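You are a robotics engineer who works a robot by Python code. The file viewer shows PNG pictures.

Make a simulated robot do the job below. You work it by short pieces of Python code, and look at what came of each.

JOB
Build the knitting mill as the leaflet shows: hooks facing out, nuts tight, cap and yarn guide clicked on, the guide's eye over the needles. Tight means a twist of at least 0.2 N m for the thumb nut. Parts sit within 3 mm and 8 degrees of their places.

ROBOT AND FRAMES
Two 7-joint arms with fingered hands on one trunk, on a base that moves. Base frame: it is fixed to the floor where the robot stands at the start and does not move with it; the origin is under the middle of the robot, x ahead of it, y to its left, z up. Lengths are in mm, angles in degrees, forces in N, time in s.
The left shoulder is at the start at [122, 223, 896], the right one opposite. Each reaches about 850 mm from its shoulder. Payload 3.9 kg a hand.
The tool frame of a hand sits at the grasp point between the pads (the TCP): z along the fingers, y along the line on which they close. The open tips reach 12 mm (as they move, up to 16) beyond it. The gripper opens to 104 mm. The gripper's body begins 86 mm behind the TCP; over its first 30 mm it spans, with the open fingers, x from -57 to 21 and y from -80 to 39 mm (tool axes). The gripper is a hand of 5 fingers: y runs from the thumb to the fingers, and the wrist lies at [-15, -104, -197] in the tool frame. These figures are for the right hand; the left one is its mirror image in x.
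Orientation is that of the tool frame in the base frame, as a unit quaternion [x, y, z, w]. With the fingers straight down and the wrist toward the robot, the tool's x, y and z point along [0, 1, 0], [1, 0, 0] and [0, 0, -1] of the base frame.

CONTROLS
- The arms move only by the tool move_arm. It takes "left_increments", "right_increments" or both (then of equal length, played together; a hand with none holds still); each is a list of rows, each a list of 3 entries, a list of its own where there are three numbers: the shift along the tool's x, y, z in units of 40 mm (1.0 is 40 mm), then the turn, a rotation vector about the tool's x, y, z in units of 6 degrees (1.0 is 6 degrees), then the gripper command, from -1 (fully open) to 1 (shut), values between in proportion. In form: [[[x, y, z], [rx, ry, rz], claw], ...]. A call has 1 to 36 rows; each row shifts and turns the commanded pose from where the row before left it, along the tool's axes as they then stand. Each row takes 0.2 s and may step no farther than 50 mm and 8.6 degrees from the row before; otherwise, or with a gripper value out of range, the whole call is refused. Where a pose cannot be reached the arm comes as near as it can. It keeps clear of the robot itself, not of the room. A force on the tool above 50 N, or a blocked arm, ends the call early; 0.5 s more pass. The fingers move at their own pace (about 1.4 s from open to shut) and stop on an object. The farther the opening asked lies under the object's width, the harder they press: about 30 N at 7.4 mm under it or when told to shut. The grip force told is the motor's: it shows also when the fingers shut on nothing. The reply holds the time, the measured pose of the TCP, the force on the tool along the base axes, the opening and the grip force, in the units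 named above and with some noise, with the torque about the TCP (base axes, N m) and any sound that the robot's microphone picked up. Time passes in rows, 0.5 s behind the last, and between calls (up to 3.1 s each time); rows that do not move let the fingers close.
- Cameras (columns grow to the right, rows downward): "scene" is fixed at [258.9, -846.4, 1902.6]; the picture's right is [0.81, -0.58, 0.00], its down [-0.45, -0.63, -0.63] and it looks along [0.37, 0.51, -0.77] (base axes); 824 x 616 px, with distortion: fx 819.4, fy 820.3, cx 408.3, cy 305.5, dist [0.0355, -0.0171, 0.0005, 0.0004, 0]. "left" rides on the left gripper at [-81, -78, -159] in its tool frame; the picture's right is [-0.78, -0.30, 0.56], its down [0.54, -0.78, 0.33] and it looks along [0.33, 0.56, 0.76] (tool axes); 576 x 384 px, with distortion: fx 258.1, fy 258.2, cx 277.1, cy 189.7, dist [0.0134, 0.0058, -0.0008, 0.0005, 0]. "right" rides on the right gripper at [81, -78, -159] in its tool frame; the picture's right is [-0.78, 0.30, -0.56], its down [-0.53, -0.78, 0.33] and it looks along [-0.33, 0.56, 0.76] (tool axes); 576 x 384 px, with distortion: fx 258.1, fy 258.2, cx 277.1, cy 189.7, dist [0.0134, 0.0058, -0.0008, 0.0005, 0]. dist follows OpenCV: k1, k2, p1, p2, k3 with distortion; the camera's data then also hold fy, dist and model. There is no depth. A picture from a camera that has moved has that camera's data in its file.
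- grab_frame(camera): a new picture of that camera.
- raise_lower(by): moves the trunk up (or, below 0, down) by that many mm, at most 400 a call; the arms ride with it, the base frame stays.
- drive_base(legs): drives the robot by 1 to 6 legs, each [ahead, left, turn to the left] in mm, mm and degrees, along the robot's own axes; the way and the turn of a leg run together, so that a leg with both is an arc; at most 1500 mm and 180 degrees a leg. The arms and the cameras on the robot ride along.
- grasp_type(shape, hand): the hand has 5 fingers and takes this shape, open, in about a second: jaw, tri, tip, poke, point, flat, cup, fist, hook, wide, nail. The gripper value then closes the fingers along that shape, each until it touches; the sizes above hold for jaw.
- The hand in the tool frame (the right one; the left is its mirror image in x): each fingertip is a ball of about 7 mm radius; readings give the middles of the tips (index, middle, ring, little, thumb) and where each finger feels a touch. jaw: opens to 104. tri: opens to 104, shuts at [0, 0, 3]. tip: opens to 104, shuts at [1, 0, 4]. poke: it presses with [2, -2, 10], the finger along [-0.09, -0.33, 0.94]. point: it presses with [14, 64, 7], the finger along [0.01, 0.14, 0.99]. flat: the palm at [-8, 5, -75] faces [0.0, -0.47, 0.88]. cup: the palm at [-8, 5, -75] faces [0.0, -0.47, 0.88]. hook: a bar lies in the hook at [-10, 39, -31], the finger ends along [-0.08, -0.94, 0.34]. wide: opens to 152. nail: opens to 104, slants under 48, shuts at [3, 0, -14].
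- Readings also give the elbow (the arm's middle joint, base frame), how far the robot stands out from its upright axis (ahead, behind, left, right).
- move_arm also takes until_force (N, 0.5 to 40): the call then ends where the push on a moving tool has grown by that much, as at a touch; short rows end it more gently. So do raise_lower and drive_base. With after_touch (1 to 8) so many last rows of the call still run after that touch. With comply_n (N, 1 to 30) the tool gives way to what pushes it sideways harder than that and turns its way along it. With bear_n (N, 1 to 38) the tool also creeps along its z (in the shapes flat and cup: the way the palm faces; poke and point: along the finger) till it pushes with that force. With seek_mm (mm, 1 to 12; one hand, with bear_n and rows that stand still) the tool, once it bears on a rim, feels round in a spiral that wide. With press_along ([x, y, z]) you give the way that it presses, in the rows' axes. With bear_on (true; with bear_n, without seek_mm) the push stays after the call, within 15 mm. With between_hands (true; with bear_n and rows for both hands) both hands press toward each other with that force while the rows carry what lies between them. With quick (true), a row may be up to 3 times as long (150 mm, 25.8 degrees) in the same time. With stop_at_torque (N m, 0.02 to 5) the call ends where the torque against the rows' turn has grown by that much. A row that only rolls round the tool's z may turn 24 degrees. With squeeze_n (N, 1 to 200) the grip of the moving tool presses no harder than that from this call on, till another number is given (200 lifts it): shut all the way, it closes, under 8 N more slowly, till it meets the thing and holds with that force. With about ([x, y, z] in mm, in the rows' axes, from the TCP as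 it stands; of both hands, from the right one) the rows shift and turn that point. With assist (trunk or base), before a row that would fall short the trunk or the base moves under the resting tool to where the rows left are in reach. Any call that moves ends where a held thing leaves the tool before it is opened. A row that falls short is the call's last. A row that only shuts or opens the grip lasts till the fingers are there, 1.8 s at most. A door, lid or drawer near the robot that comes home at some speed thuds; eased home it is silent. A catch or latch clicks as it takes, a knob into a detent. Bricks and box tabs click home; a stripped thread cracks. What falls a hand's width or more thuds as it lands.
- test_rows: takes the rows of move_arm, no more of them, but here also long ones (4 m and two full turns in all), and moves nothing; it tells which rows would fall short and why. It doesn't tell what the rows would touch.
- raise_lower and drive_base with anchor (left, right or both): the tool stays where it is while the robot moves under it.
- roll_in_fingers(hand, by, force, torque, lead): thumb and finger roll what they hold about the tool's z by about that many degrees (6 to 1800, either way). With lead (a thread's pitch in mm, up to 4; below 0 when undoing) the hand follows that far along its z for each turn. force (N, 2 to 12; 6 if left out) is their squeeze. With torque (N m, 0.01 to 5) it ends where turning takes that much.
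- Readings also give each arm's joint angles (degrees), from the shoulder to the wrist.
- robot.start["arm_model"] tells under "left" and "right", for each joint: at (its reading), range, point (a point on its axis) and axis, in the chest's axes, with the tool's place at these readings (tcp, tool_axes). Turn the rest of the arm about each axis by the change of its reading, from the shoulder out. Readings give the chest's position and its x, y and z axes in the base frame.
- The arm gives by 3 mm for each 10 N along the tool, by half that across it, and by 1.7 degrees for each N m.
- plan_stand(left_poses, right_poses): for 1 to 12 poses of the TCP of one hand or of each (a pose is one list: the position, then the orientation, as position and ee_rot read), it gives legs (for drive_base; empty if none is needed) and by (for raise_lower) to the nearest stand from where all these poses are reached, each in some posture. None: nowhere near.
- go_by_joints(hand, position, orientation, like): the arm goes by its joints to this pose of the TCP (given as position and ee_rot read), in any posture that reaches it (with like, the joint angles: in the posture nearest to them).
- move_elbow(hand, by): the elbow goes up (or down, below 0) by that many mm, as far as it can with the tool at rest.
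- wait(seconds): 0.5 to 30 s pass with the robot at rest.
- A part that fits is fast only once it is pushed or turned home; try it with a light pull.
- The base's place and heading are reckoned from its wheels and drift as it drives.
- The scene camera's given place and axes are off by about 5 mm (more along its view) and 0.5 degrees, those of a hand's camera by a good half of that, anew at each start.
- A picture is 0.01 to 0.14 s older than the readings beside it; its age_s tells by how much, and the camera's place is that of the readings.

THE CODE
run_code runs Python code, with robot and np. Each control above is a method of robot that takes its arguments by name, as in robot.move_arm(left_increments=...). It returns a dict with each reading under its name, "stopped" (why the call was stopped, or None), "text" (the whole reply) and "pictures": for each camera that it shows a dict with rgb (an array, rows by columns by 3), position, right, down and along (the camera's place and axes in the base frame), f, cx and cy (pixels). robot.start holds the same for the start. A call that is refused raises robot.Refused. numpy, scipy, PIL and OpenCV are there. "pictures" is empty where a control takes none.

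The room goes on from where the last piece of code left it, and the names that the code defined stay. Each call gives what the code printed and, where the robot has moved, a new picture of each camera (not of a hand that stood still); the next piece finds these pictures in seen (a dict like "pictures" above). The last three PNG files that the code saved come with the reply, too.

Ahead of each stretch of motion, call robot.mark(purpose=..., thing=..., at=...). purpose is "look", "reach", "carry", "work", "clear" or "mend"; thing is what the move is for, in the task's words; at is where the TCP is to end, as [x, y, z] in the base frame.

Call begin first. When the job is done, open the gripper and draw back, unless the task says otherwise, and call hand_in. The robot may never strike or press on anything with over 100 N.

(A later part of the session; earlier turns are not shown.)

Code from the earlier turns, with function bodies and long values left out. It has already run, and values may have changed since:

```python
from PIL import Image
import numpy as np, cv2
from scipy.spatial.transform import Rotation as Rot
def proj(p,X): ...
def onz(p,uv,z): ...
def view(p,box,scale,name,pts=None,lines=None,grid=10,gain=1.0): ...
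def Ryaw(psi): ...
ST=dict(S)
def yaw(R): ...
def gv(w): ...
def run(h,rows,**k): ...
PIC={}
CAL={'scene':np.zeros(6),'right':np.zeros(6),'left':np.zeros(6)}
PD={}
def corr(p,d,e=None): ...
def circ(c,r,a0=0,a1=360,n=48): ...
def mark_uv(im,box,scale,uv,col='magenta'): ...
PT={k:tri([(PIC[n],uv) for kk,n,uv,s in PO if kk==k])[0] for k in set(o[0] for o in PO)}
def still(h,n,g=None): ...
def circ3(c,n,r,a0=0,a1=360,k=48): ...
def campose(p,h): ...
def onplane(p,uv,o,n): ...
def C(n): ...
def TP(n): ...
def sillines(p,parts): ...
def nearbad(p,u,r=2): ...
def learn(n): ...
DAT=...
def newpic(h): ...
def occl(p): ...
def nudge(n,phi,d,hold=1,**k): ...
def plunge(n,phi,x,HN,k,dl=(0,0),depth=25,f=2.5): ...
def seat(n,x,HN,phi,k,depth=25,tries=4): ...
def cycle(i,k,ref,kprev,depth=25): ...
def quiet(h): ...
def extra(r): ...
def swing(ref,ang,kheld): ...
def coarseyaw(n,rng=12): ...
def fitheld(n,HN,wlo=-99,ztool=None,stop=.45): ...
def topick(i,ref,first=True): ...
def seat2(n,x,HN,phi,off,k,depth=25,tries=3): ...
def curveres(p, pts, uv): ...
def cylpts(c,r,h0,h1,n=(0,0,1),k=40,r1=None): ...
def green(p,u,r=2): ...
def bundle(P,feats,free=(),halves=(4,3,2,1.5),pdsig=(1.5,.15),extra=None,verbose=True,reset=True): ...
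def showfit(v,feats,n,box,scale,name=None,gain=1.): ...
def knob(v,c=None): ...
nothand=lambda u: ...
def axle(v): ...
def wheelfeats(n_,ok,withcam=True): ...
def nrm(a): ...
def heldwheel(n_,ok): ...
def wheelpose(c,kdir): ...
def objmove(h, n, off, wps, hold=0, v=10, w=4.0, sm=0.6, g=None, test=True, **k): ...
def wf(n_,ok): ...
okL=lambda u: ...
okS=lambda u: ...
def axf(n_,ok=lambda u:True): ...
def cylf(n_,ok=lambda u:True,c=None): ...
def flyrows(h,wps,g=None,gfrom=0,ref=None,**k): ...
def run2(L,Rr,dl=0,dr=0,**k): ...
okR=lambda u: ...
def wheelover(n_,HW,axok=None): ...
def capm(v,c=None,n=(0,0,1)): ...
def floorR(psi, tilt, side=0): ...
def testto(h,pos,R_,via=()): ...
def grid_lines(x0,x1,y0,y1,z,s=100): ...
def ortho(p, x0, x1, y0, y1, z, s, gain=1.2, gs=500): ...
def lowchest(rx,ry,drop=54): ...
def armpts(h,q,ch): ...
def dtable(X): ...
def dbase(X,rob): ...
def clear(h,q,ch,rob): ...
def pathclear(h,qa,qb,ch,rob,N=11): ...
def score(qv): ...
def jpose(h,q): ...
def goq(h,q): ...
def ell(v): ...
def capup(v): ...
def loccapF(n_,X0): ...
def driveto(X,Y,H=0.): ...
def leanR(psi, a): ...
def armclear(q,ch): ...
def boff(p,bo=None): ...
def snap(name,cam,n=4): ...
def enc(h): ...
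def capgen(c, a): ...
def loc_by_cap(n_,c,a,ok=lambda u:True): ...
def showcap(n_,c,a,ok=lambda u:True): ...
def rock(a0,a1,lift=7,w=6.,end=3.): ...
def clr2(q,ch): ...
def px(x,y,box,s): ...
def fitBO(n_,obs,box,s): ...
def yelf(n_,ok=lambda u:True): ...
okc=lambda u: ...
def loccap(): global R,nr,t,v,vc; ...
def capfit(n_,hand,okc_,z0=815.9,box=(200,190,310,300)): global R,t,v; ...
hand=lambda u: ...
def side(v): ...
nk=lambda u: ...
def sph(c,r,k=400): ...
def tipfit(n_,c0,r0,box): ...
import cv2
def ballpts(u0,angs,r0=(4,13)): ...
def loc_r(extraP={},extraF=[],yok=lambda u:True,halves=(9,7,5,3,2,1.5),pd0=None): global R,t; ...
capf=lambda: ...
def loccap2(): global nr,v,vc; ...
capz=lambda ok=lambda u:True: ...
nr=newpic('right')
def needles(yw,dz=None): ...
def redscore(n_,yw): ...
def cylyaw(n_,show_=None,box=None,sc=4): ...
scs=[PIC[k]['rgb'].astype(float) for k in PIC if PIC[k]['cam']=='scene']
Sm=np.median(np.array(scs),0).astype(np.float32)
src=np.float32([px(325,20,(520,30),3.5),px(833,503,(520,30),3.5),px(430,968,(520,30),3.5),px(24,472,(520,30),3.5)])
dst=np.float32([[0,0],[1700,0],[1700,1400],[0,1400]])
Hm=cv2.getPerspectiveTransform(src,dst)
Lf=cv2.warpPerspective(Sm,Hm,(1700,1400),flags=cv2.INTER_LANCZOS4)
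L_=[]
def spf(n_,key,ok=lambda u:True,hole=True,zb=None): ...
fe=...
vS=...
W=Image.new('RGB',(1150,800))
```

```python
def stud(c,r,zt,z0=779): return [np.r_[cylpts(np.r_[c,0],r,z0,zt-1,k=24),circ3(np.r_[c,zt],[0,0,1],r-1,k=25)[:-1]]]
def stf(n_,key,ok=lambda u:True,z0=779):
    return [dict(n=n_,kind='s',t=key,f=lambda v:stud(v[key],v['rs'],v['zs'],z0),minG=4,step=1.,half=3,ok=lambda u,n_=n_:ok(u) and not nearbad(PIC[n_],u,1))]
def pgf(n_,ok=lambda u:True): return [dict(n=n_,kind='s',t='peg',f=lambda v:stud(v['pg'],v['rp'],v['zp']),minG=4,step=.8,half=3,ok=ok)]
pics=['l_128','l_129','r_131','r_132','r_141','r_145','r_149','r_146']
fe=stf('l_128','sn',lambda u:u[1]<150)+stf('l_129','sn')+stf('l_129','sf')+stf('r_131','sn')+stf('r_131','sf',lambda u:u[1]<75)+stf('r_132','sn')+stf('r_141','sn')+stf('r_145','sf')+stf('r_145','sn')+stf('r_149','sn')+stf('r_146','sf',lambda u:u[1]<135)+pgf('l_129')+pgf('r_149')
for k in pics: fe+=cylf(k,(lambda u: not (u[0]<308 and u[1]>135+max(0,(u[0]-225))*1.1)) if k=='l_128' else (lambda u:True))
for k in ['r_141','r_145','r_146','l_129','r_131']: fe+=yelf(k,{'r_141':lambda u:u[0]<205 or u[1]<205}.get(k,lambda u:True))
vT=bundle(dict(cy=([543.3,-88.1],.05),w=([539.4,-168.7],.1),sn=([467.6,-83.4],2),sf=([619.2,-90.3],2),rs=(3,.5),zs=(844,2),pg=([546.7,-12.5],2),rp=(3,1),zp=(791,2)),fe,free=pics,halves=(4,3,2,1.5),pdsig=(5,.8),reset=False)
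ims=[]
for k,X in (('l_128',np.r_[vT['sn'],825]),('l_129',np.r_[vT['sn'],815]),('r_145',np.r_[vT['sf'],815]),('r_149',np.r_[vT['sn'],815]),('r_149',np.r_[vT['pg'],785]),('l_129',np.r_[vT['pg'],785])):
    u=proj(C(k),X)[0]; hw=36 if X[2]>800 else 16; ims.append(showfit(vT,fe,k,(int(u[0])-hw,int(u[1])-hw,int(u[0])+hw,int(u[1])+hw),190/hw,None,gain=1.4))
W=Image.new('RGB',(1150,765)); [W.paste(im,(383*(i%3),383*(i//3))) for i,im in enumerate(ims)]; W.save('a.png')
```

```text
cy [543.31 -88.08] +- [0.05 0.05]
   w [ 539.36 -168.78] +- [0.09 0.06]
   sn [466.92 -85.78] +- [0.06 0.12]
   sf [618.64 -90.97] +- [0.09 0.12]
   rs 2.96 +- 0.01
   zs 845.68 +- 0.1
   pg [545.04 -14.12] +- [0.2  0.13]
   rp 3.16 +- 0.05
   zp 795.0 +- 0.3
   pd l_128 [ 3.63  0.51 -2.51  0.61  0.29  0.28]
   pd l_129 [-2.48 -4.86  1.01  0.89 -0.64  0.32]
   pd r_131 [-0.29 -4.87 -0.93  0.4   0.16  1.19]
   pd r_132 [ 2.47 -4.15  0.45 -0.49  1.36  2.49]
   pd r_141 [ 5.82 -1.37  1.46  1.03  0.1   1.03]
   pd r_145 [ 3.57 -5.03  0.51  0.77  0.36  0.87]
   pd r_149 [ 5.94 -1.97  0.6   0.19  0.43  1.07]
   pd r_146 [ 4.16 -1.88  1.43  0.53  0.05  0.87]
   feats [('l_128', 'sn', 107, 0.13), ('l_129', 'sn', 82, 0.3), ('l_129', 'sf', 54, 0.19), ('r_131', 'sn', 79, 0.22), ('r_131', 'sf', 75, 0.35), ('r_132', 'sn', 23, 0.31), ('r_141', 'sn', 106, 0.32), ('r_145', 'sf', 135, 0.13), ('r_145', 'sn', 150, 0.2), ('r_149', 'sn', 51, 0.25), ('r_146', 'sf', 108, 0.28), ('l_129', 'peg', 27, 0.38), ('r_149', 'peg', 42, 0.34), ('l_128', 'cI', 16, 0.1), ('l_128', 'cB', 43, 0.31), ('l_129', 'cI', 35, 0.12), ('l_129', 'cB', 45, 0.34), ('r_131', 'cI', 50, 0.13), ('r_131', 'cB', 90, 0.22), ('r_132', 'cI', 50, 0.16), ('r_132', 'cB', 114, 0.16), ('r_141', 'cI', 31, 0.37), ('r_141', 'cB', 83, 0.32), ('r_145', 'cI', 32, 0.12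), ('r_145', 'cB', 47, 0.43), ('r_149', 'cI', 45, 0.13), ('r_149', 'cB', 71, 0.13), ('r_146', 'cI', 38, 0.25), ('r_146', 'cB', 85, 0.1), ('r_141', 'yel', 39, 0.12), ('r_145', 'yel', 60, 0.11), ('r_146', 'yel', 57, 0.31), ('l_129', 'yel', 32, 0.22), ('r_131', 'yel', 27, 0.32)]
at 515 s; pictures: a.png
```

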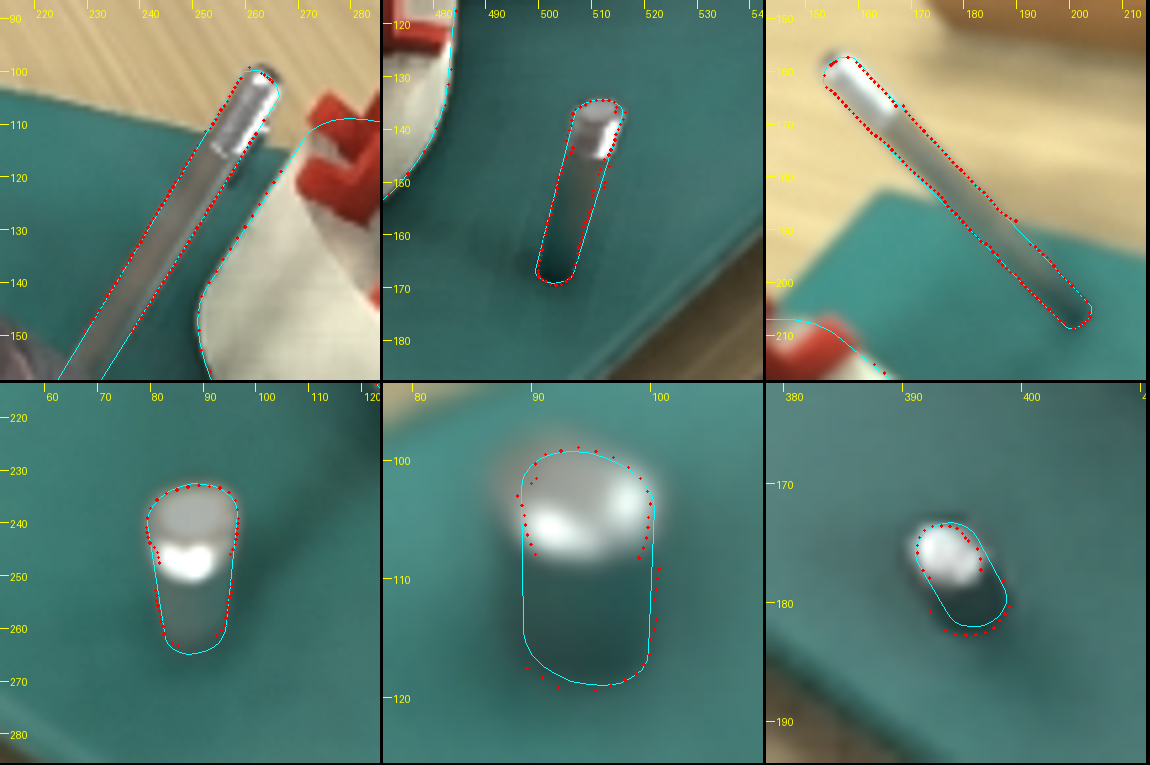

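```python
SN=vT['sn'].copy(); SF=vT['sf'].copy(); ZS=845.8; PINl=np.array([-1,-1,3.8]); S1=vS['s1'].copy(); S2=vS['s2'].copy()
DAT[:]=[d for d in DAT if d[0]=='left' or DAT.index(d)>38] if False else DAT
robot.mark(purpose='reach',thing='spacer',at=[504,210,828])
t,R=TP(nr)
Rr_=flyrows('right',[(t+[0,0,32],R,14),(np.array([542,-260,885.]),Ryaw(-10)),(np.array([545,-420,900.]),Ryaw(-50))],ref=nr,v=40)
Rl_=Ryaw(25); tp=np.r_[S2,824]-Rl_@PINl
Ll=flyrows('left',[(tp+[0,-6,50],Ryaw(20)),(tp,Rl_,14)],g=gv(27),v=28)
r=run2(Ll,Rr_,squeeze_n=5)
nl=newpic('left'); print(nl,ST['left_fingertips'])
view(C(nl),(230,170,370,310),5.5,'a.png',lines=sillines(C(nl),[cylpts(np.r_[S2,0],7.45,760,810)]),gain=1.3)
```

```text
left [504.64 209.16 826.52] yaw 24.6 F [-0.5, -0.4, 0.9] w 25.4 grip 0.1 q [131  87 -83 122  72 -92  58] 
right [ 539.31 -422.09  901.58] yaw -50.6 F [0.0, -0.1, 0.5] w 27.4 grip 0.0 q [ 151   39 -100  109  -92  110  -70] 
l_159 [[0.1, 20.1, 3.8], [9.0, -2.5, -47.4], [25.0, -7.3, -54.7], [36.1, -8.6, -61.7], [0.5, -21.9, 3.5]]
at 518 s; pictures: scene, right, left, a.png
```

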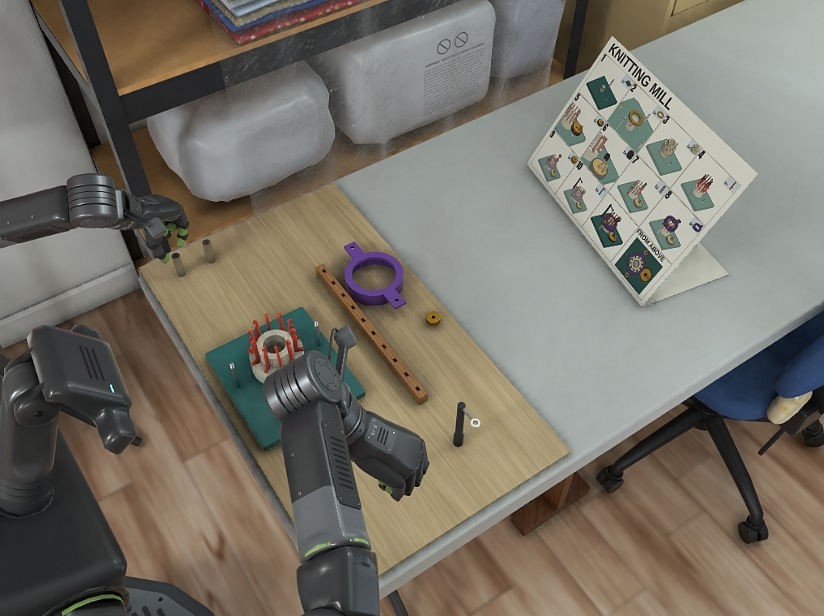

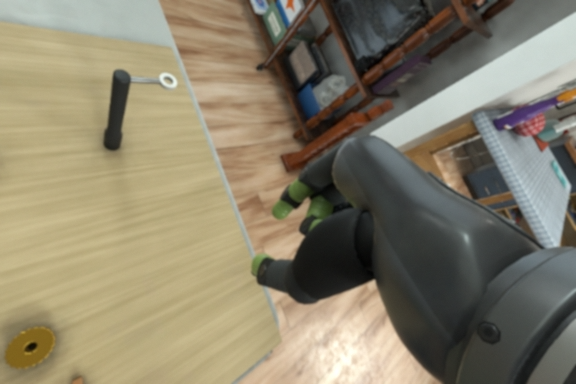

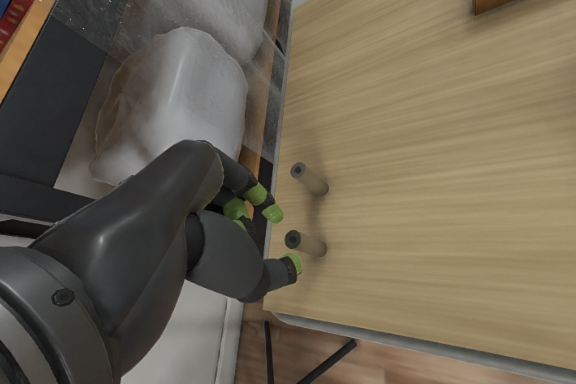

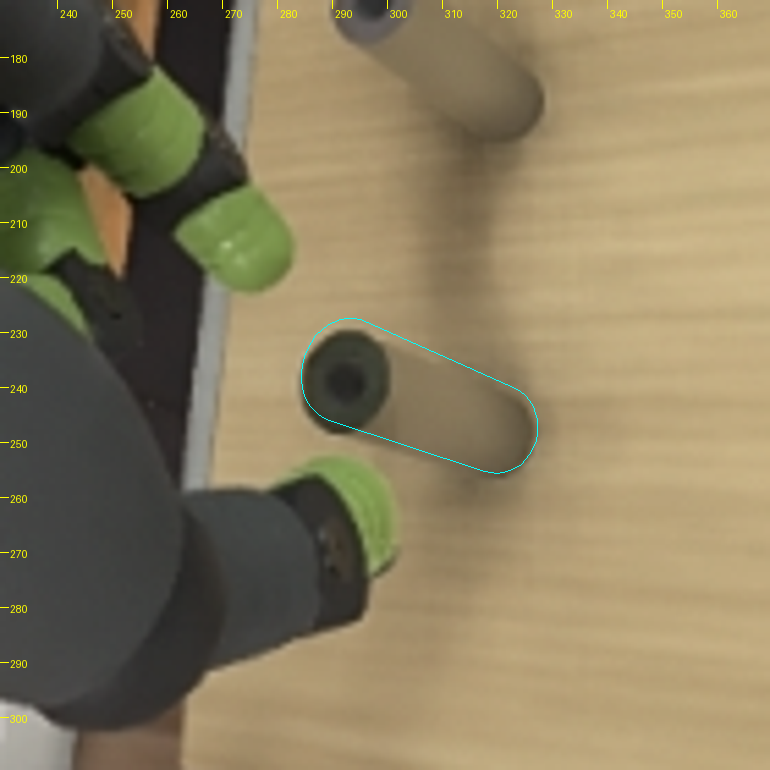

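```python
SPV=dict(r=7.45,zb=760.,zt=810.,rh=3.7)
def spfix(n_,c,ok=lambda u:True):
    return [dict(n=n_,kind='s',t='sp',f=lambda v:[cylpts(np.r_[c(v),0],7.45,760,810,k=32)],minG=2.,step=1.,ok=ok),dict(n=n_,kind='c',t='sph',f=lambda v:circ(np.r_[c(v),810],3.7,n=16),minG=3,half=1.5,ok=ok)]
def zprior(n_,h,dz,sig=.7):
    z0=enc(h)[0][2]
    return lambda v,Q:np.array([(campose(corr(Q[n_],-CAL[h]),h)[0][2]-z0-dz)/sig])
fe=spfix(nl,lambda v:S2)+spfix(nl,lambda v:S1)
v=bundle(dict(q=(0,1)),fe,free=[nl],halves=(4,3,2,1.5),pdsig=(3,.2),extra=zprior(nl,'left',2.0)); t,R=TP(nl); print(t,t-enc('left')[0],R[:,2],'spacer in tool',R.T@(np.r_[S2,810]-t))
img=PIC[nl]['rgb'].astype(float); gch=img[:,:,1]-img[:,:,0]
U1=ballpts(np.array([275.,214.]),np.arange(-30,130,10)); U2=ballpts(np.array([290.,264.]),np.arange(-110,40,10),r0=(6,15))
for U,z in((U1,3.5),(U2,3.0)):
    A=np.c_[2*U,np.ones(len(U))]; s_=np.linalg.solve(A.T@A,A.T@(U**2).sum(1)); rr=np.sqrt(s_[2]+s_[0]**2+s_[1]**2)
    for dz in (0,1.3):
        X=np.ravel(onplane(C(nl),s_[:2],t+R@[0,0,z+dz],R[:,2])); print(s_[:2].round(1),round(rr,2),dz,(R.T@(X-t)).round(1),'R mm',round(rr*np.linalg.norm(X-C(nl)['position'])/260,1))
im=showfit(v,fe,nl,(250,155,340,285),6,None,gain=1.3); mark_uv(im,(250,155,340,285),6,list(U1)+list(U2),'blue'); im.save('a.png')
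```

```text
q 0.0 +- 1.0
   pd l_159 [-0.5  -2.92 -1.04  0.29 -0.23 -0.3 ]
   feats [('l_159', 'sp', 82, 0.13), ('l_159', 'sph', 12, 0.71), ('l_159', 'sp', 86, 0.1), ('l_159', 'sph', 16, 0.38)]
[502.96 210.96 828.06] [ 1.54 -2.12  1.95] [-0.01 -0.01 -1.  ] spacer in tool [-1.72  1.15 18.05]
[274.9 214.8] 7.91 0 [-1.7 19.4  3.5] R mm 6.2
[274.9 214.8] 7.91 1.3 [-1.  20.3  4.8] R mm 6.3
[289.6 264.6] 12.15 0 [ -0.  -21.8   3. ] R mm 8.8
[289.6 264.6] 12.15 1.3 [  0.6 -21.4   4.3] R mm 8.9
at 518 s; pictures: a.png
```

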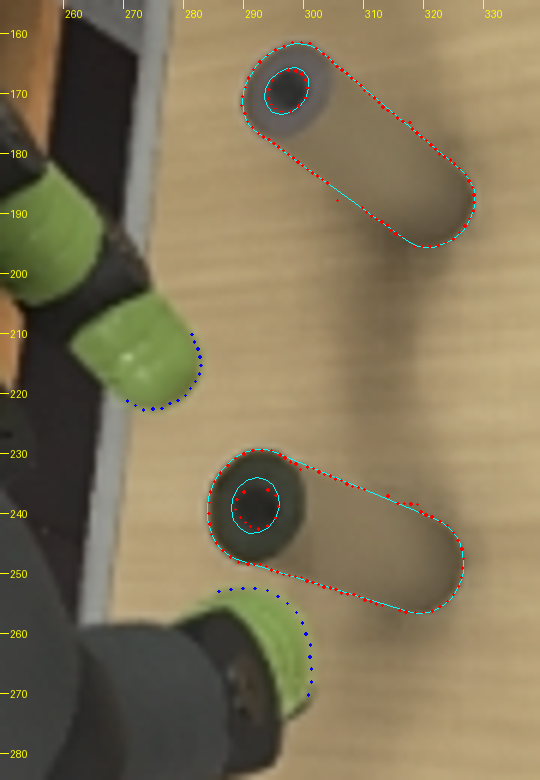

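```python
PINl=np.array([-.6,0,3.6]); learn(nl)
robot.mark(purpose='reach',thing='spacer',at=[505,209,803])
Rg=Ryaw(25)
r=objmove('left',nl,PINl,[(np.r_[S2,815],Rg,6),(np.r_[S2,801],Rg,6)],hold=1)
def locsp(c,other=None):
    global nl,t,R
    nl=newpic('left'); fe=spfix(nl,lambda v:c)[:1]+(spfix(nl,lambda v:other)[:1] if other is not None else [])
    v=bundle(dict(q=(0,1)),fe,free=[nl],halves=(6,4,3,2,1.5),pdsig=(3,.2),extra=zprior(nl,'left',2.0)); t,R=TP(nl); print(t,t-enc('left')[0],R[:,2],'spacer in tool',R.T@(np.r_[c,801]-t))
    showfit(v,fe,nl,(240,180,340,290),6,'a.png',gain=1.3)
locsp(S2,S1)
```

```text
left [507.1  207.74 803.23] yaw 24.6 F [0.1, -0.3, 0.3] w 25.4 grip 0.1 q [128  88 -85 124  69 -88  59] 
   q 0.0 +- 1.0
   pd l_160 [-1.99 -3.05 -0.66  0.37 -0.25 -0.24]
   feats [('l_160', 'sp', 84, 0.13), ('l_160', 'sp', 100, 0.09)]
[505.3  210.9  805.24] [ 1.55 -1.5   2.32] [-0.01  0.   -1.  ] spacer in tool [-0.69 -1.12  4.24]
at 520 s; pictures: scene, left, a.png
```

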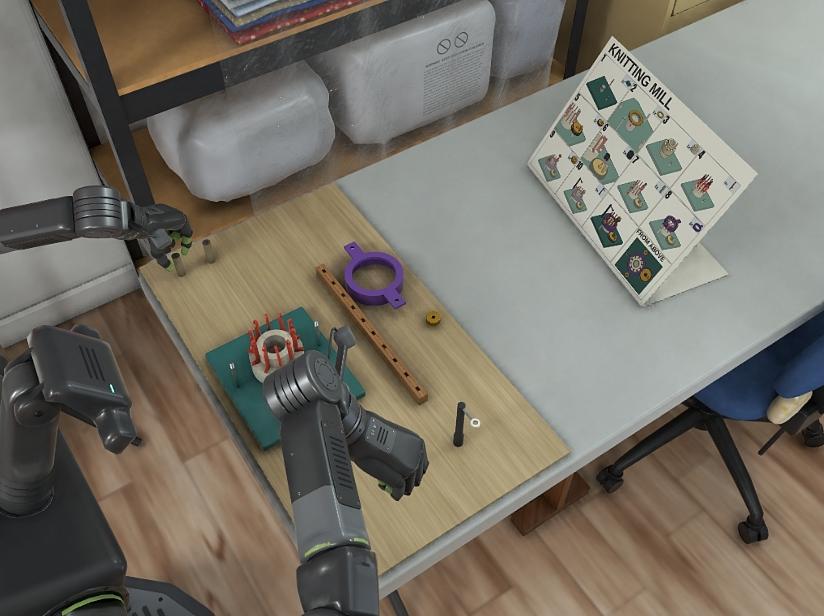

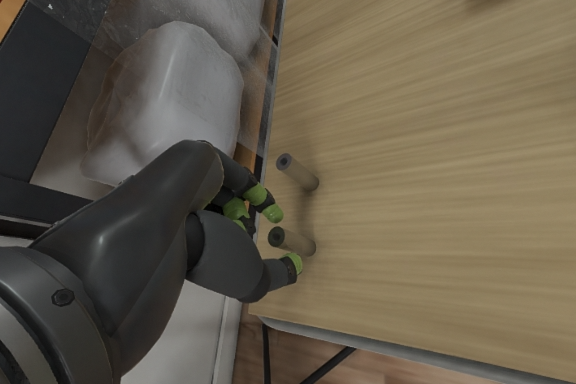

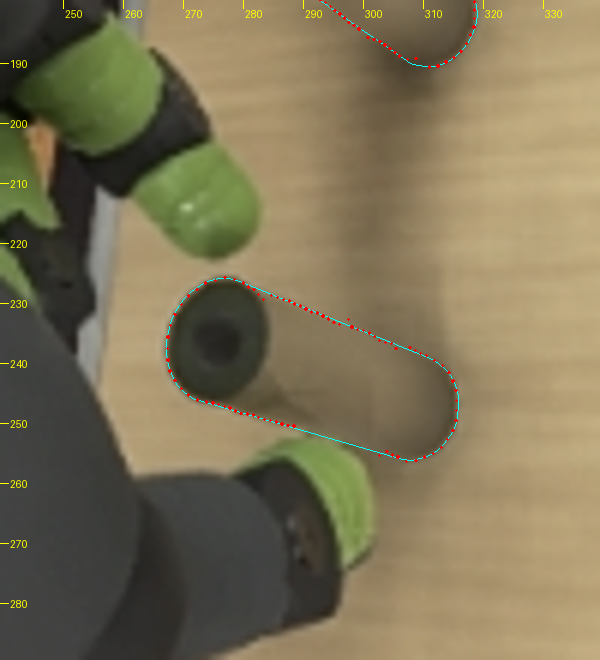

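```python
r=run('left',still('left',1,gv(5))+still('left',2,gv(5)),squeeze_n=5)
print(ST['left_fingertips'])
nl0=nl; nl=newpic('left')
def heldsp(n_,b0,tl0=(0,0),bz=None,free=False,ok=lambda u:True,sigz=.4):
    # b: middle of the lower end in the tool frame, tl: slope of the axis (top-bottom)/50 in tool x,y
    t,R=TP(n_)
    def ax(v): a=np.r_[v['tl'],-1.]; return a/np.linalg.norm(a)
    fe=[dict(n=n_,kind='s',t='sp',f=lambda v:[cylpts(t+R@v['b'],7.45,0,50,R@ax(v),k=32)],minG=2.,step=1.,ok=lambda u:ok(u) and not(u[0]<298 and u[1]>243) and not (272<u[0]<286 and u[1]<233)),
        dict(n=n_,kind='c',t='top',f=lambda v:circ3(t+R@(v['b']+50*ax(v)),R@ax(v),7.45,k=30),minG=3,half=2,ok=lambda u:u[1]<243)]
    v=bundle(dict(b=(b0,[2,2,sigz]),tl=(tl0,.08)),fe,halves=(4,3,2,1.5)); return v,fe
PD[nl]=PD[nl0].copy(); t,R=TP(nl)
vh,fh=heldsp(nl,R.T@(np.r_[S2,760]-t)); showfit(vh,fh,nl,(240,190,340,290),7,'a.png',gain=1.3)
```

```text
left [507.19 207.73 803.32] yaw 24.6 F [-1.1, 0.6, 0.6] w 9.5 grip 5.1 q [128  88 -85 124  69 -88  59] 
  >> left_mean force: [-0.09, -0.12, -0.05] | left_touch: [[0.4, 6.9, 4.0], -, -, -, [-0.8, -7.1, 2.4]] | right_mean force: [0.06, 0.06, -0.11]
[[-1.0, 12.9, 4.0], [7.6, -3.0, -55.5], [24.4, -6.8, -62.3], [35.7, -7.7, -68.0], [0.7, -13.3, 3.7]]
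   b [ 0.28 -1.65 45.14] +- [0.17 0.19 0.36]
   tl [-0.01  0.08] +- [0. 0.]
   feats [('l_161', 'sp', 57, 0.16), ('l_161', 'top', 19, 0.05)]
at 521 s; pictures: scene, left, a.png
```

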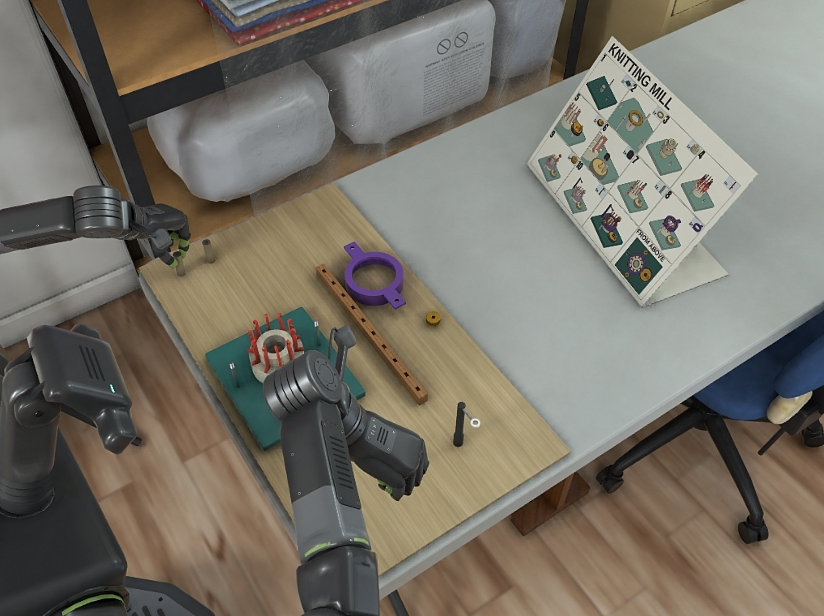

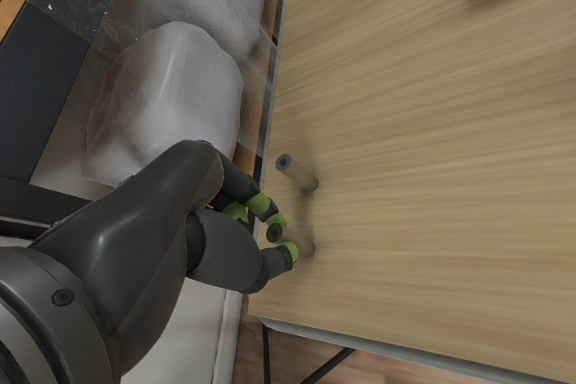

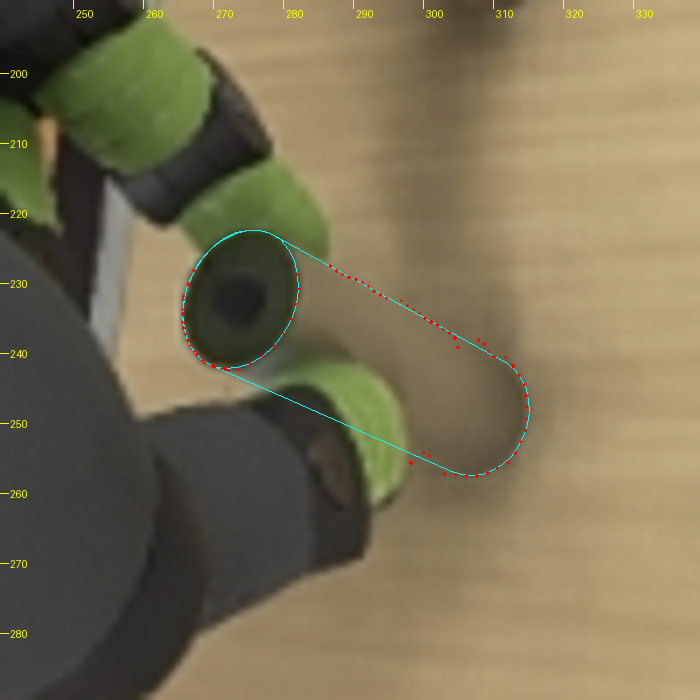

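```python
def upright(psi,tl):
    a=np.r_[tl,-1.]; a/=np.linalg.norm(a); R0=Ryaw(psi); w=R0@a; ax=np.cross(w,[0,0,1]); 
    return Rot.from_rotvec(ax/np.linalg.norm(ax)*np.arcsin(np.linalg.norm(ax))).as_matrix()@R0
Bh=vh['b'].copy(); Rs=upright(55,vh['tl'])
robot.mark(purpose='carry',thing='spacer',at=(np.r_[SN,853]-Rs@Bh).round().tolist())
t,R=TP(nl); b0=t+R@Bh
r=objmove('left',nl,Bh,[(b0+[0,0,18],R,10),(np.array([490,150,840.]),upright(32,vh['tl'])),(np.r_[SN+[0,15],866],upright(53,vh['tl'])),(np.r_[SN,854],Rs,10)],v=34,w=5,hold=1)
nl=newpic('left'); print(ST['left_fingertips'])
view(C(nl),(240,170,380,310),5.5,'a.png',lines=sillines(C(nl),stud(SN,3,ZS)),gain=1.3)
```

```text
left [461.32 -92.27 895.46] yaw 54.1 F [0.2, 0.0, 0.0] w 9.5 grip 4.3 q [ 159   23 -100  118  105 -113  140] 
  >> left_touch: [[-0.1, 7.4, 4.4], -, -, -, [-1.4, -7.0, 2.9]]
[[-1.0, 12.9, 4.0], [7.3, -2.5, -57.4], [25.5, -5.0, -64.3], [35.9, -5.7, -69.3], [0.7, -13.3, 3.7]]
at 526 s; pictures: scene, left, a.png
```

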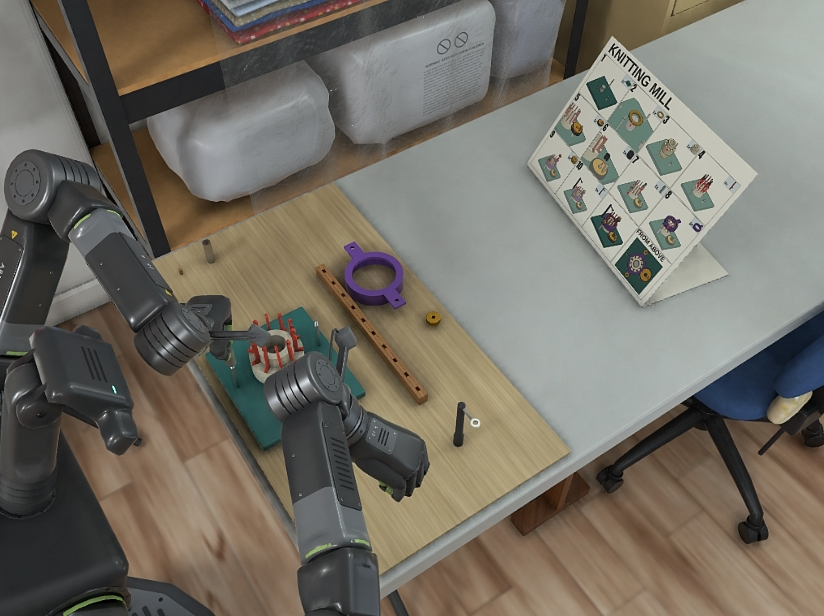

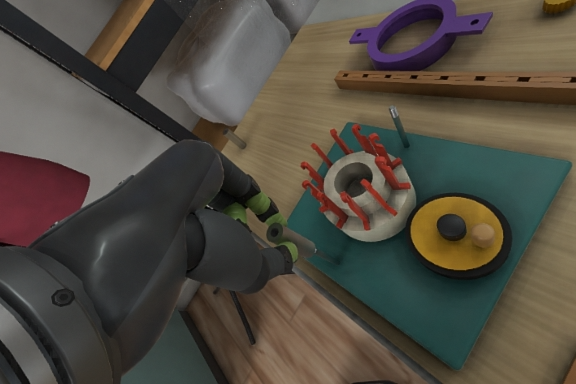

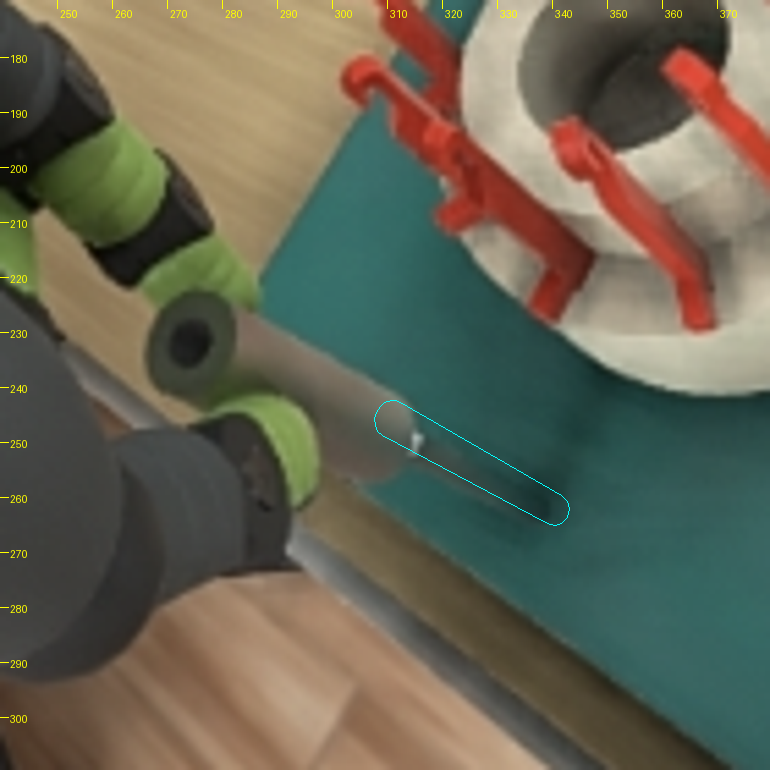

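```python
def stfix(n_,c,ok=lambda u:True,z0=779): return [dict(n=n_,kind='s',t='st',f=lambda v:stud(c,2.96,ZS,z0),minG=2.5,step=1.,half=4,ok=lambda u,n_=n_:ok(u) and not nearbad(PIC[n_],u,1))]
def loc_l(extraF=[],extraP={},pd0=None,halves=(6,4,3,2,1.5),yok=lambda u:True,cok=lambda u:True):
    global t,R
    fe=cylf(nl,cok)+yelf(nl,yok)+extraF
    PD[nl]=np.array([0,-2,-1,.5,-.2,0]) if pd0 is None else pd0
    v=bundle(dict(cy=([543.3,-88.1],.05),w=([539.4,-168.75],.1),**extraP),fe,free=[nl],halves=halves,pdsig=(5,.6),reset=False); t,R=TP(nl); print('tcp',t,t-enc('left')[0],round(yaw(R),1),R[:,2]); return v,fe
v,fe=loc_l(stfix(nl,SF)+stfix(nl,SN,lambda u:u[0]>318))
vh,fh=heldsp(nl,Bh,vh['tl'])
def sprep(c):
    b=t+R@vh['b']; a=R@np.r_[vh['tl'],-1]; print('bottom',b,'off',b[:2]-c,'lean deg',np.degrees(a[:2]/a[2]))
sprep(SN)
W=Image.new('RGB',(1150,600)); W.paste(showfit(v,fe,nl,(290,90,520,290),2.5,None,gain=1.3),(0,0)); W.paste(showfit({**v,**vh},fh+fe,nl,(255,205,350,285),6,None,gain=1.3),(578,0)); W.save('a.png')
```

```text
cy [542.91 -87.92] +- [0.09 0.07]
   w [ 539.68 -169.  ] +- [0.12 0.09]
   pd l_162 [-0.3  -7.25 -2.68  1.21 -0.53  0.07]
   feats [('l_162', 'cI', 36, 0.2), ('l_162', 'cB', 38, 0.31), ('l_162', 'yel', 56, 0.34), ('l_162', 'st', 80, 0.11), ('l_162', 'st', 51, 0.35)]
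tcp [464.51 -92.32 898.43] [ 3.79 -3.53  3.7 ] 55.2 [ 0.06  0.05 -1.  ]
   b [-0.14 -1.99 44.98] +- [0.17 0.19 0.37]
   tl [-0.01  0.09] +- [0. 0.]
   feats [('l_162', 'sp', 60, 0.14), ('l_162', 'top', 13, 0.09)]
bottom [466.16 -91.84 853.44] off [-0.76 -6.06] lean deg [-0.11  0.95]
at 526 s; pictures: a.png
```

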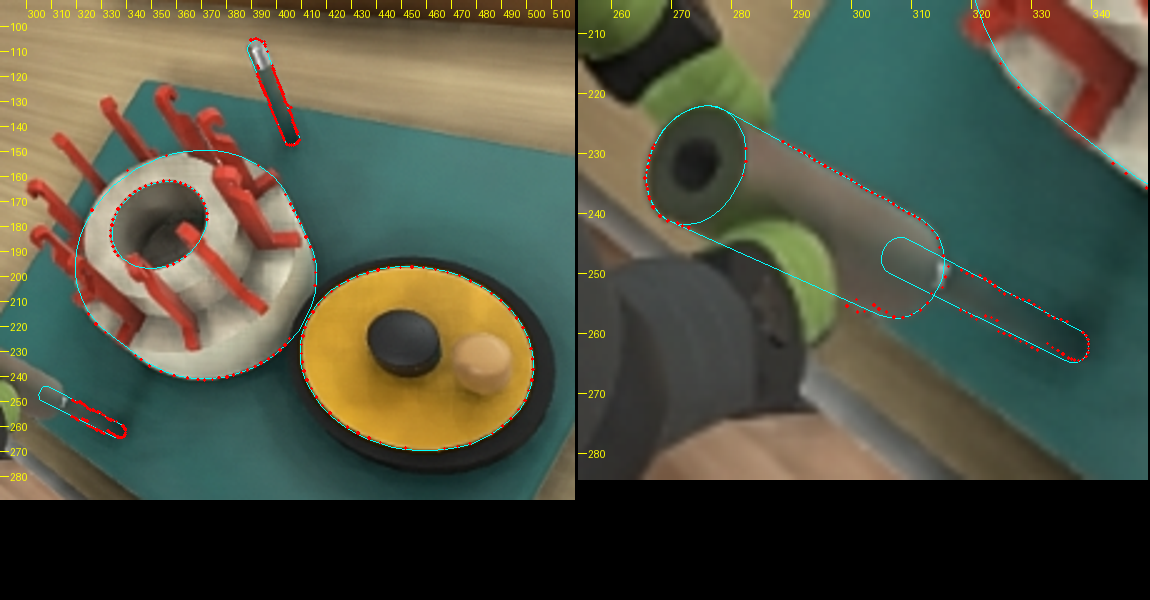

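```python
def loc_l(extraF=[],extraP={},pd0=None,halves=(6,4,3,2,1.5),yok=lambda u:True,cok=lambda u:True,dz=2.3,sz=1.):
    global t,R
    fe=cylf(nl,cok)+yelf(nl,yok)+extraF
    PD[nl]=np.array([0,-3,-1,.5,-.2,0]) if pd0 is None else pd0.copy()
    v=bundle(dict(cy=([543.3,-88.1],.3),w=([539.4,-168.75],.2),**extraP),fe,free=[nl],halves=halves,pdsig=(5,.6),reset=False,extra=zprior(nl,'left',dz,sz)); t,R=TP(nl); print('tcp',t,t-enc('left')[0],round(yaw(R),1),R[:,2]); return v,fe
v,fe=loc_l(stfix(nl,SF)+stfix(nl,SN,lambda u:u[0]>318)); vh,fh=heldsp(nl,Bh,vh['tl']); sprep(SN)
robot.mark(purpose='carry',thing='spacer',at=[462,-87,891])
Rs=upright(55,vh['tl']); pdl=PD[nl].copy()
r=objmove('left',nl,vh['b'],[(np.r_[SN,849],Rs,3)],hold=1)
def looksp(c,c2,ok):
    global nl,v,vh,fe,fh
    nl=newpic('left'); v,fe=loc_l(stfix(nl,c2)+stfix(nl,c,ok),pd0=pdl); vh,fh=heldsp(nl,np.r_[vh['b'][:2],Bh[2]],vh['tl']); sprep(c)
    W=Image.new('RGB',(1150,500)); W.paste(showfit(v,fe,nl,(290,70,520,270),2.5,None,gain=1.3),(0,0)); W.paste(showfit({**v,**vh},fh+fe,nl,(255,205,350,285),6,None,gain=1.3),(578,0)); W.save('a.png')
looksp(SN,SF,lambda u:u[0]>318)
```

```text
cy [542.59 -87.47] +- [0.12 0.14]
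   w [ 539.62 -168.83] +- [0.15 0.1 ]
   pd l_162 [-2.15 -6.85 -1.87  1.14 -0.9   0.11]
   feats [('l_162', 'cI', 36, 0.16), ('l_162', 'cB', 36, 0.2), ('l_162', 'yel', 56, 0.31), ('l_162', 'st', 89, 0.16), ('l_162', 'st', 51, 0.31)]
tcp [464.17 -91.44 898.1 ] [ 3.45 -2.64  3.37] 55.1 [ 0.06  0.04 -1.  ]
   b [-0.12 -1.98 44.98] +- [0.17 0.19 0.36]
   tl [-0.01  0.09] +- [0. 0.]
   feats [('l_162', 'sp', 60, 0.14), ('l_162', 'top', 13, 0.09)]
bottom [465.96 -91.17 853.11] off [-0.96 -5.39] lean deg [-0.3   1.24]
left [463.06 -86.45 893.11] yaw 54.5 F [-1.0, 0.0, 0.4] w 9.5 grip 4.7 q [ 159   22 -100  118  104 -114  140] 
  >> left_touch: [[0.2, 5.9, 4.4], -, -, -, [-0.8, -7.0, 2.4]]
   cy [542.93 -87.31] +- [0.12 0.13]
   w [ 540.   -168.78] +- [0.16 0.1 ]
   pd l_163 [-1.56 -7.34 -1.5   1.4  -0.92 -0.03]
   feats [('l_163', 'cI', 35, 0.25), ('l_163', 'cB', 42, 0.26), ('l_163', 'yel', 56, 0.25), ('l_163', 'st', 93, 0.14), ('l_163', 'st', 62, 0.19)]
tcp [465.86 -85.97 895.06] [ 3.58 -3.05  3.36] 55.6 [ 0.05  0.07 -1.  ]
   b [ 0.01 -1.74 44.96] +- [0.17 0.19 0.36]
   tl [-0.01  0.08] +- [0. 0.]
   feats [('l_163', 'sp', 59, 0.14), ('l_163', 'top', 13, 0.08)]
bottom [467.26 -84.4  850.12] off [0.34 1.39] lean deg [ 0.22 -0.39]
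at 527 s; pictures: scene, left, a.png
```

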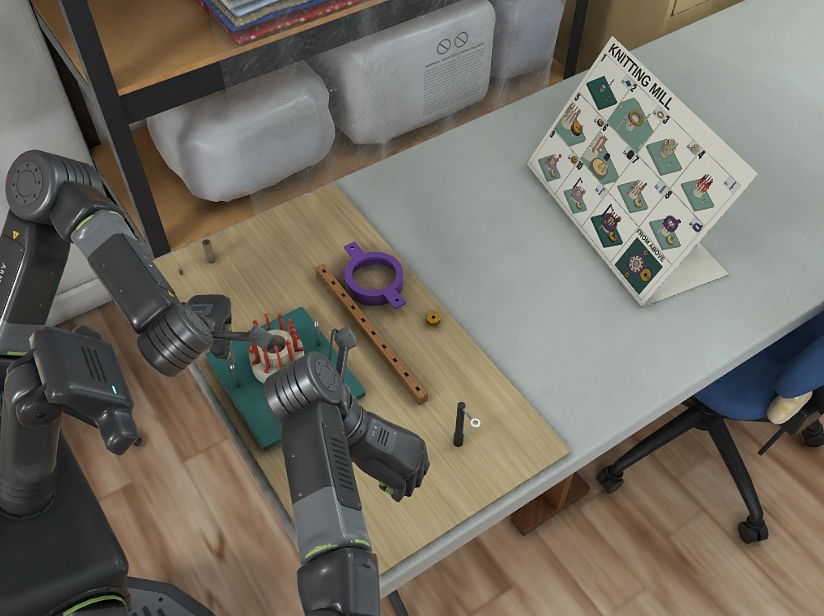

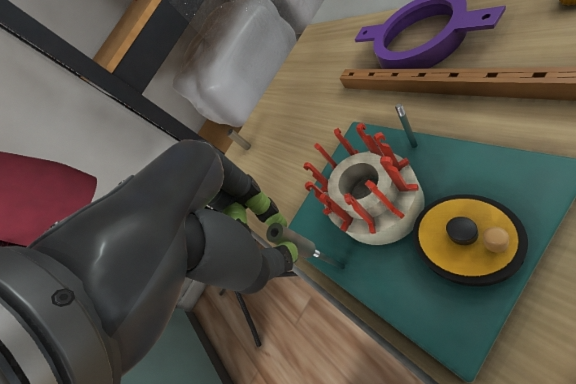

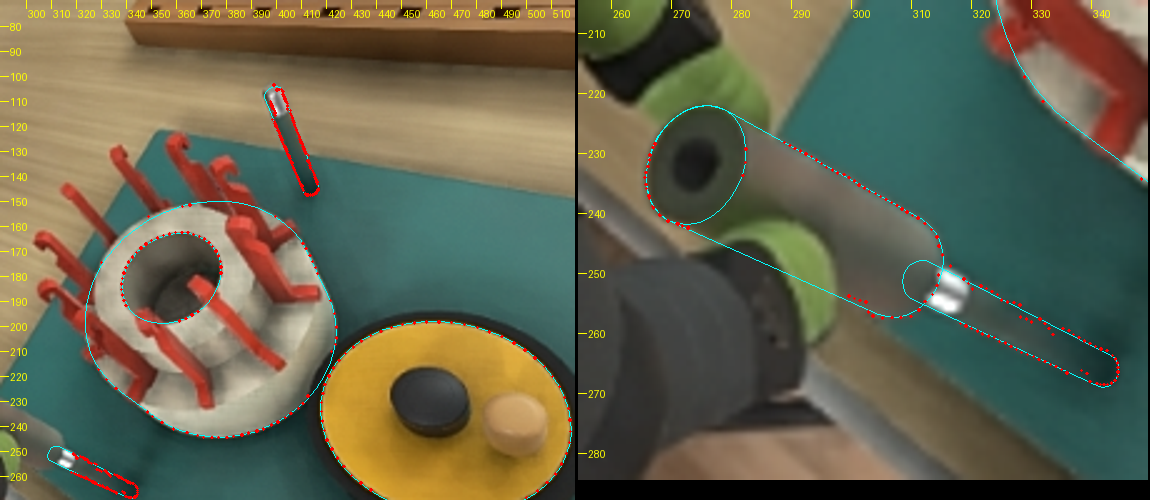

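```python
learn(nl); pdl=PD[nl].copy()
robot.mark(purpose='carry',thing='spacer',at=[463,-88,880])
r=objmove('left',nl,vh['b'],[(np.r_[SN,848],R,1.5),(np.r_[SN,838],R,2.5)],hold=1,until_force=2.5,sm=.3)
looksp(SN,SF,lambda u:u[0]>318)
```

```text
left [464.19 -87.71 878.38] yaw 54.5 F [-0.1, 0.0, -0.9] w 9.5 grip 4.8 q [ 158   22 -101  119  104 -113  142] 
  >> left_touch: [[-0.6, 6.4, 3.8], -, -, -, [-0.9, -6.9, 2.9]]
   cy [542.59 -87.44] +- [0.11 0.12]
   w [ 539.43 -168.75] +- [0.14 0.09]
   pd l_164 [-2.4  -5.2  -2.14  0.91 -0.8   0.16]
   feats [('l_164', 'cI', 35, 0.14), ('l_164', 'cB', 44, 0.19), ('l_164', 'yel', 58, 0.33), ('l_164', 'st', 100, 0.12), ('l_164', 'st', 48, 0.18)]
tcp [465.97 -86.86 880.99] [ 3.16 -2.67  2.85] 55.4 [ 0.06  0.07 -1.  ]
   b [ 0.16 -2.01 44.76] +- [0.18 0.19 0.39]
   tl [-0.02  0.09] +- [0. 0.]
   feats [('l_164', 'sp', 58, 0.13), ('l_164', 'top', 12, 0.06)]
bottom [467.33 -85.24 836.24] off [0.41 0.54] lean deg [ 0.34 -0.67]
at 529 s; pictures: scene, left, a.png
```

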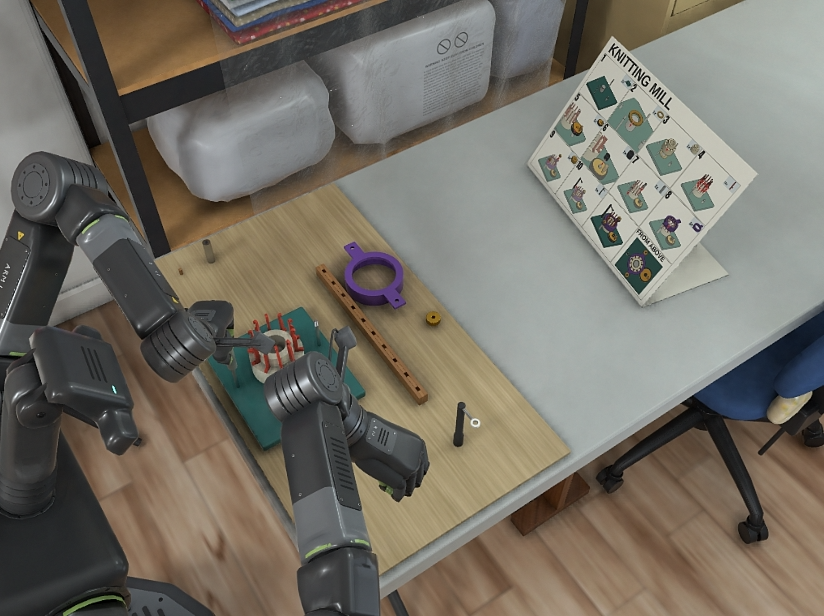

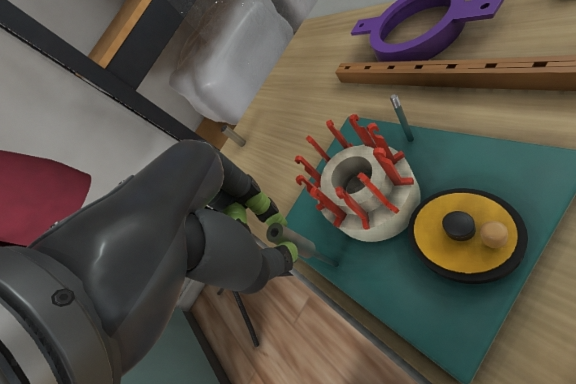

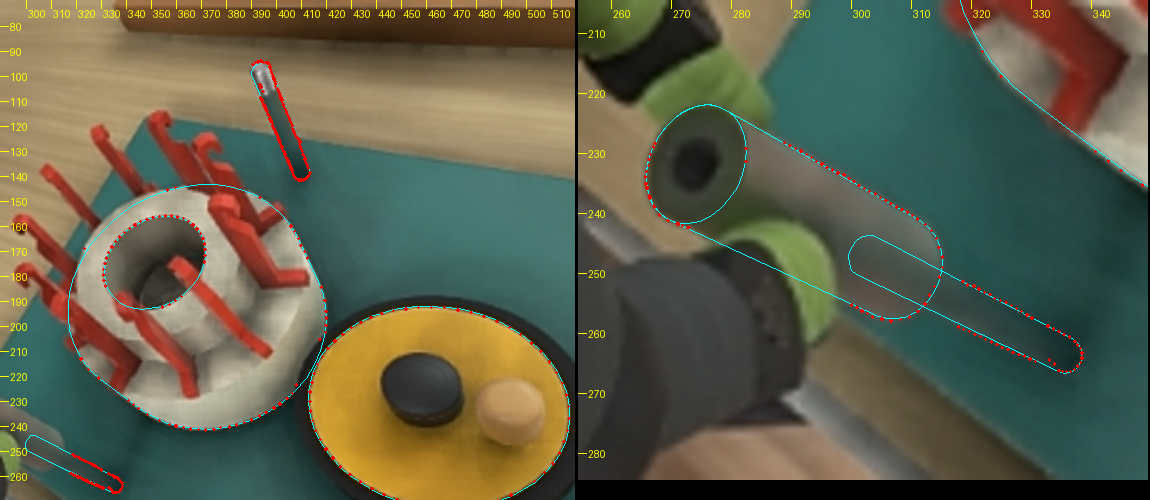

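```python
robot.mark(purpose='carry',thing='spacer',at=[464,-88,821])
r=objmove('left',nl,vh['b'],[(np.r_[SN,784],R,12),(np.r_[SN,777.5],R,3)],until_force=3.5,sm=.4)
print(enc('left')[0])
nl=newpic('left'); view(PIC[nl],(230,170,370,310),5.5,'a.png',gain=1.3)
```

```text
left [462.36 -86.82 819.38] yaw 54.5 F [-0.5, 0.7, 1.6] w 9.5 grip 4.7 q [ 156   20 -108  124  101 -105  148] 
  >> left_touch: [[0.2, 7.3, 4.4], -, -, -, [-0.5, -7.3, 3.2]]
[461.49 -83.56 818.89]
at 532 s; pictures: scene, left, a.png
```

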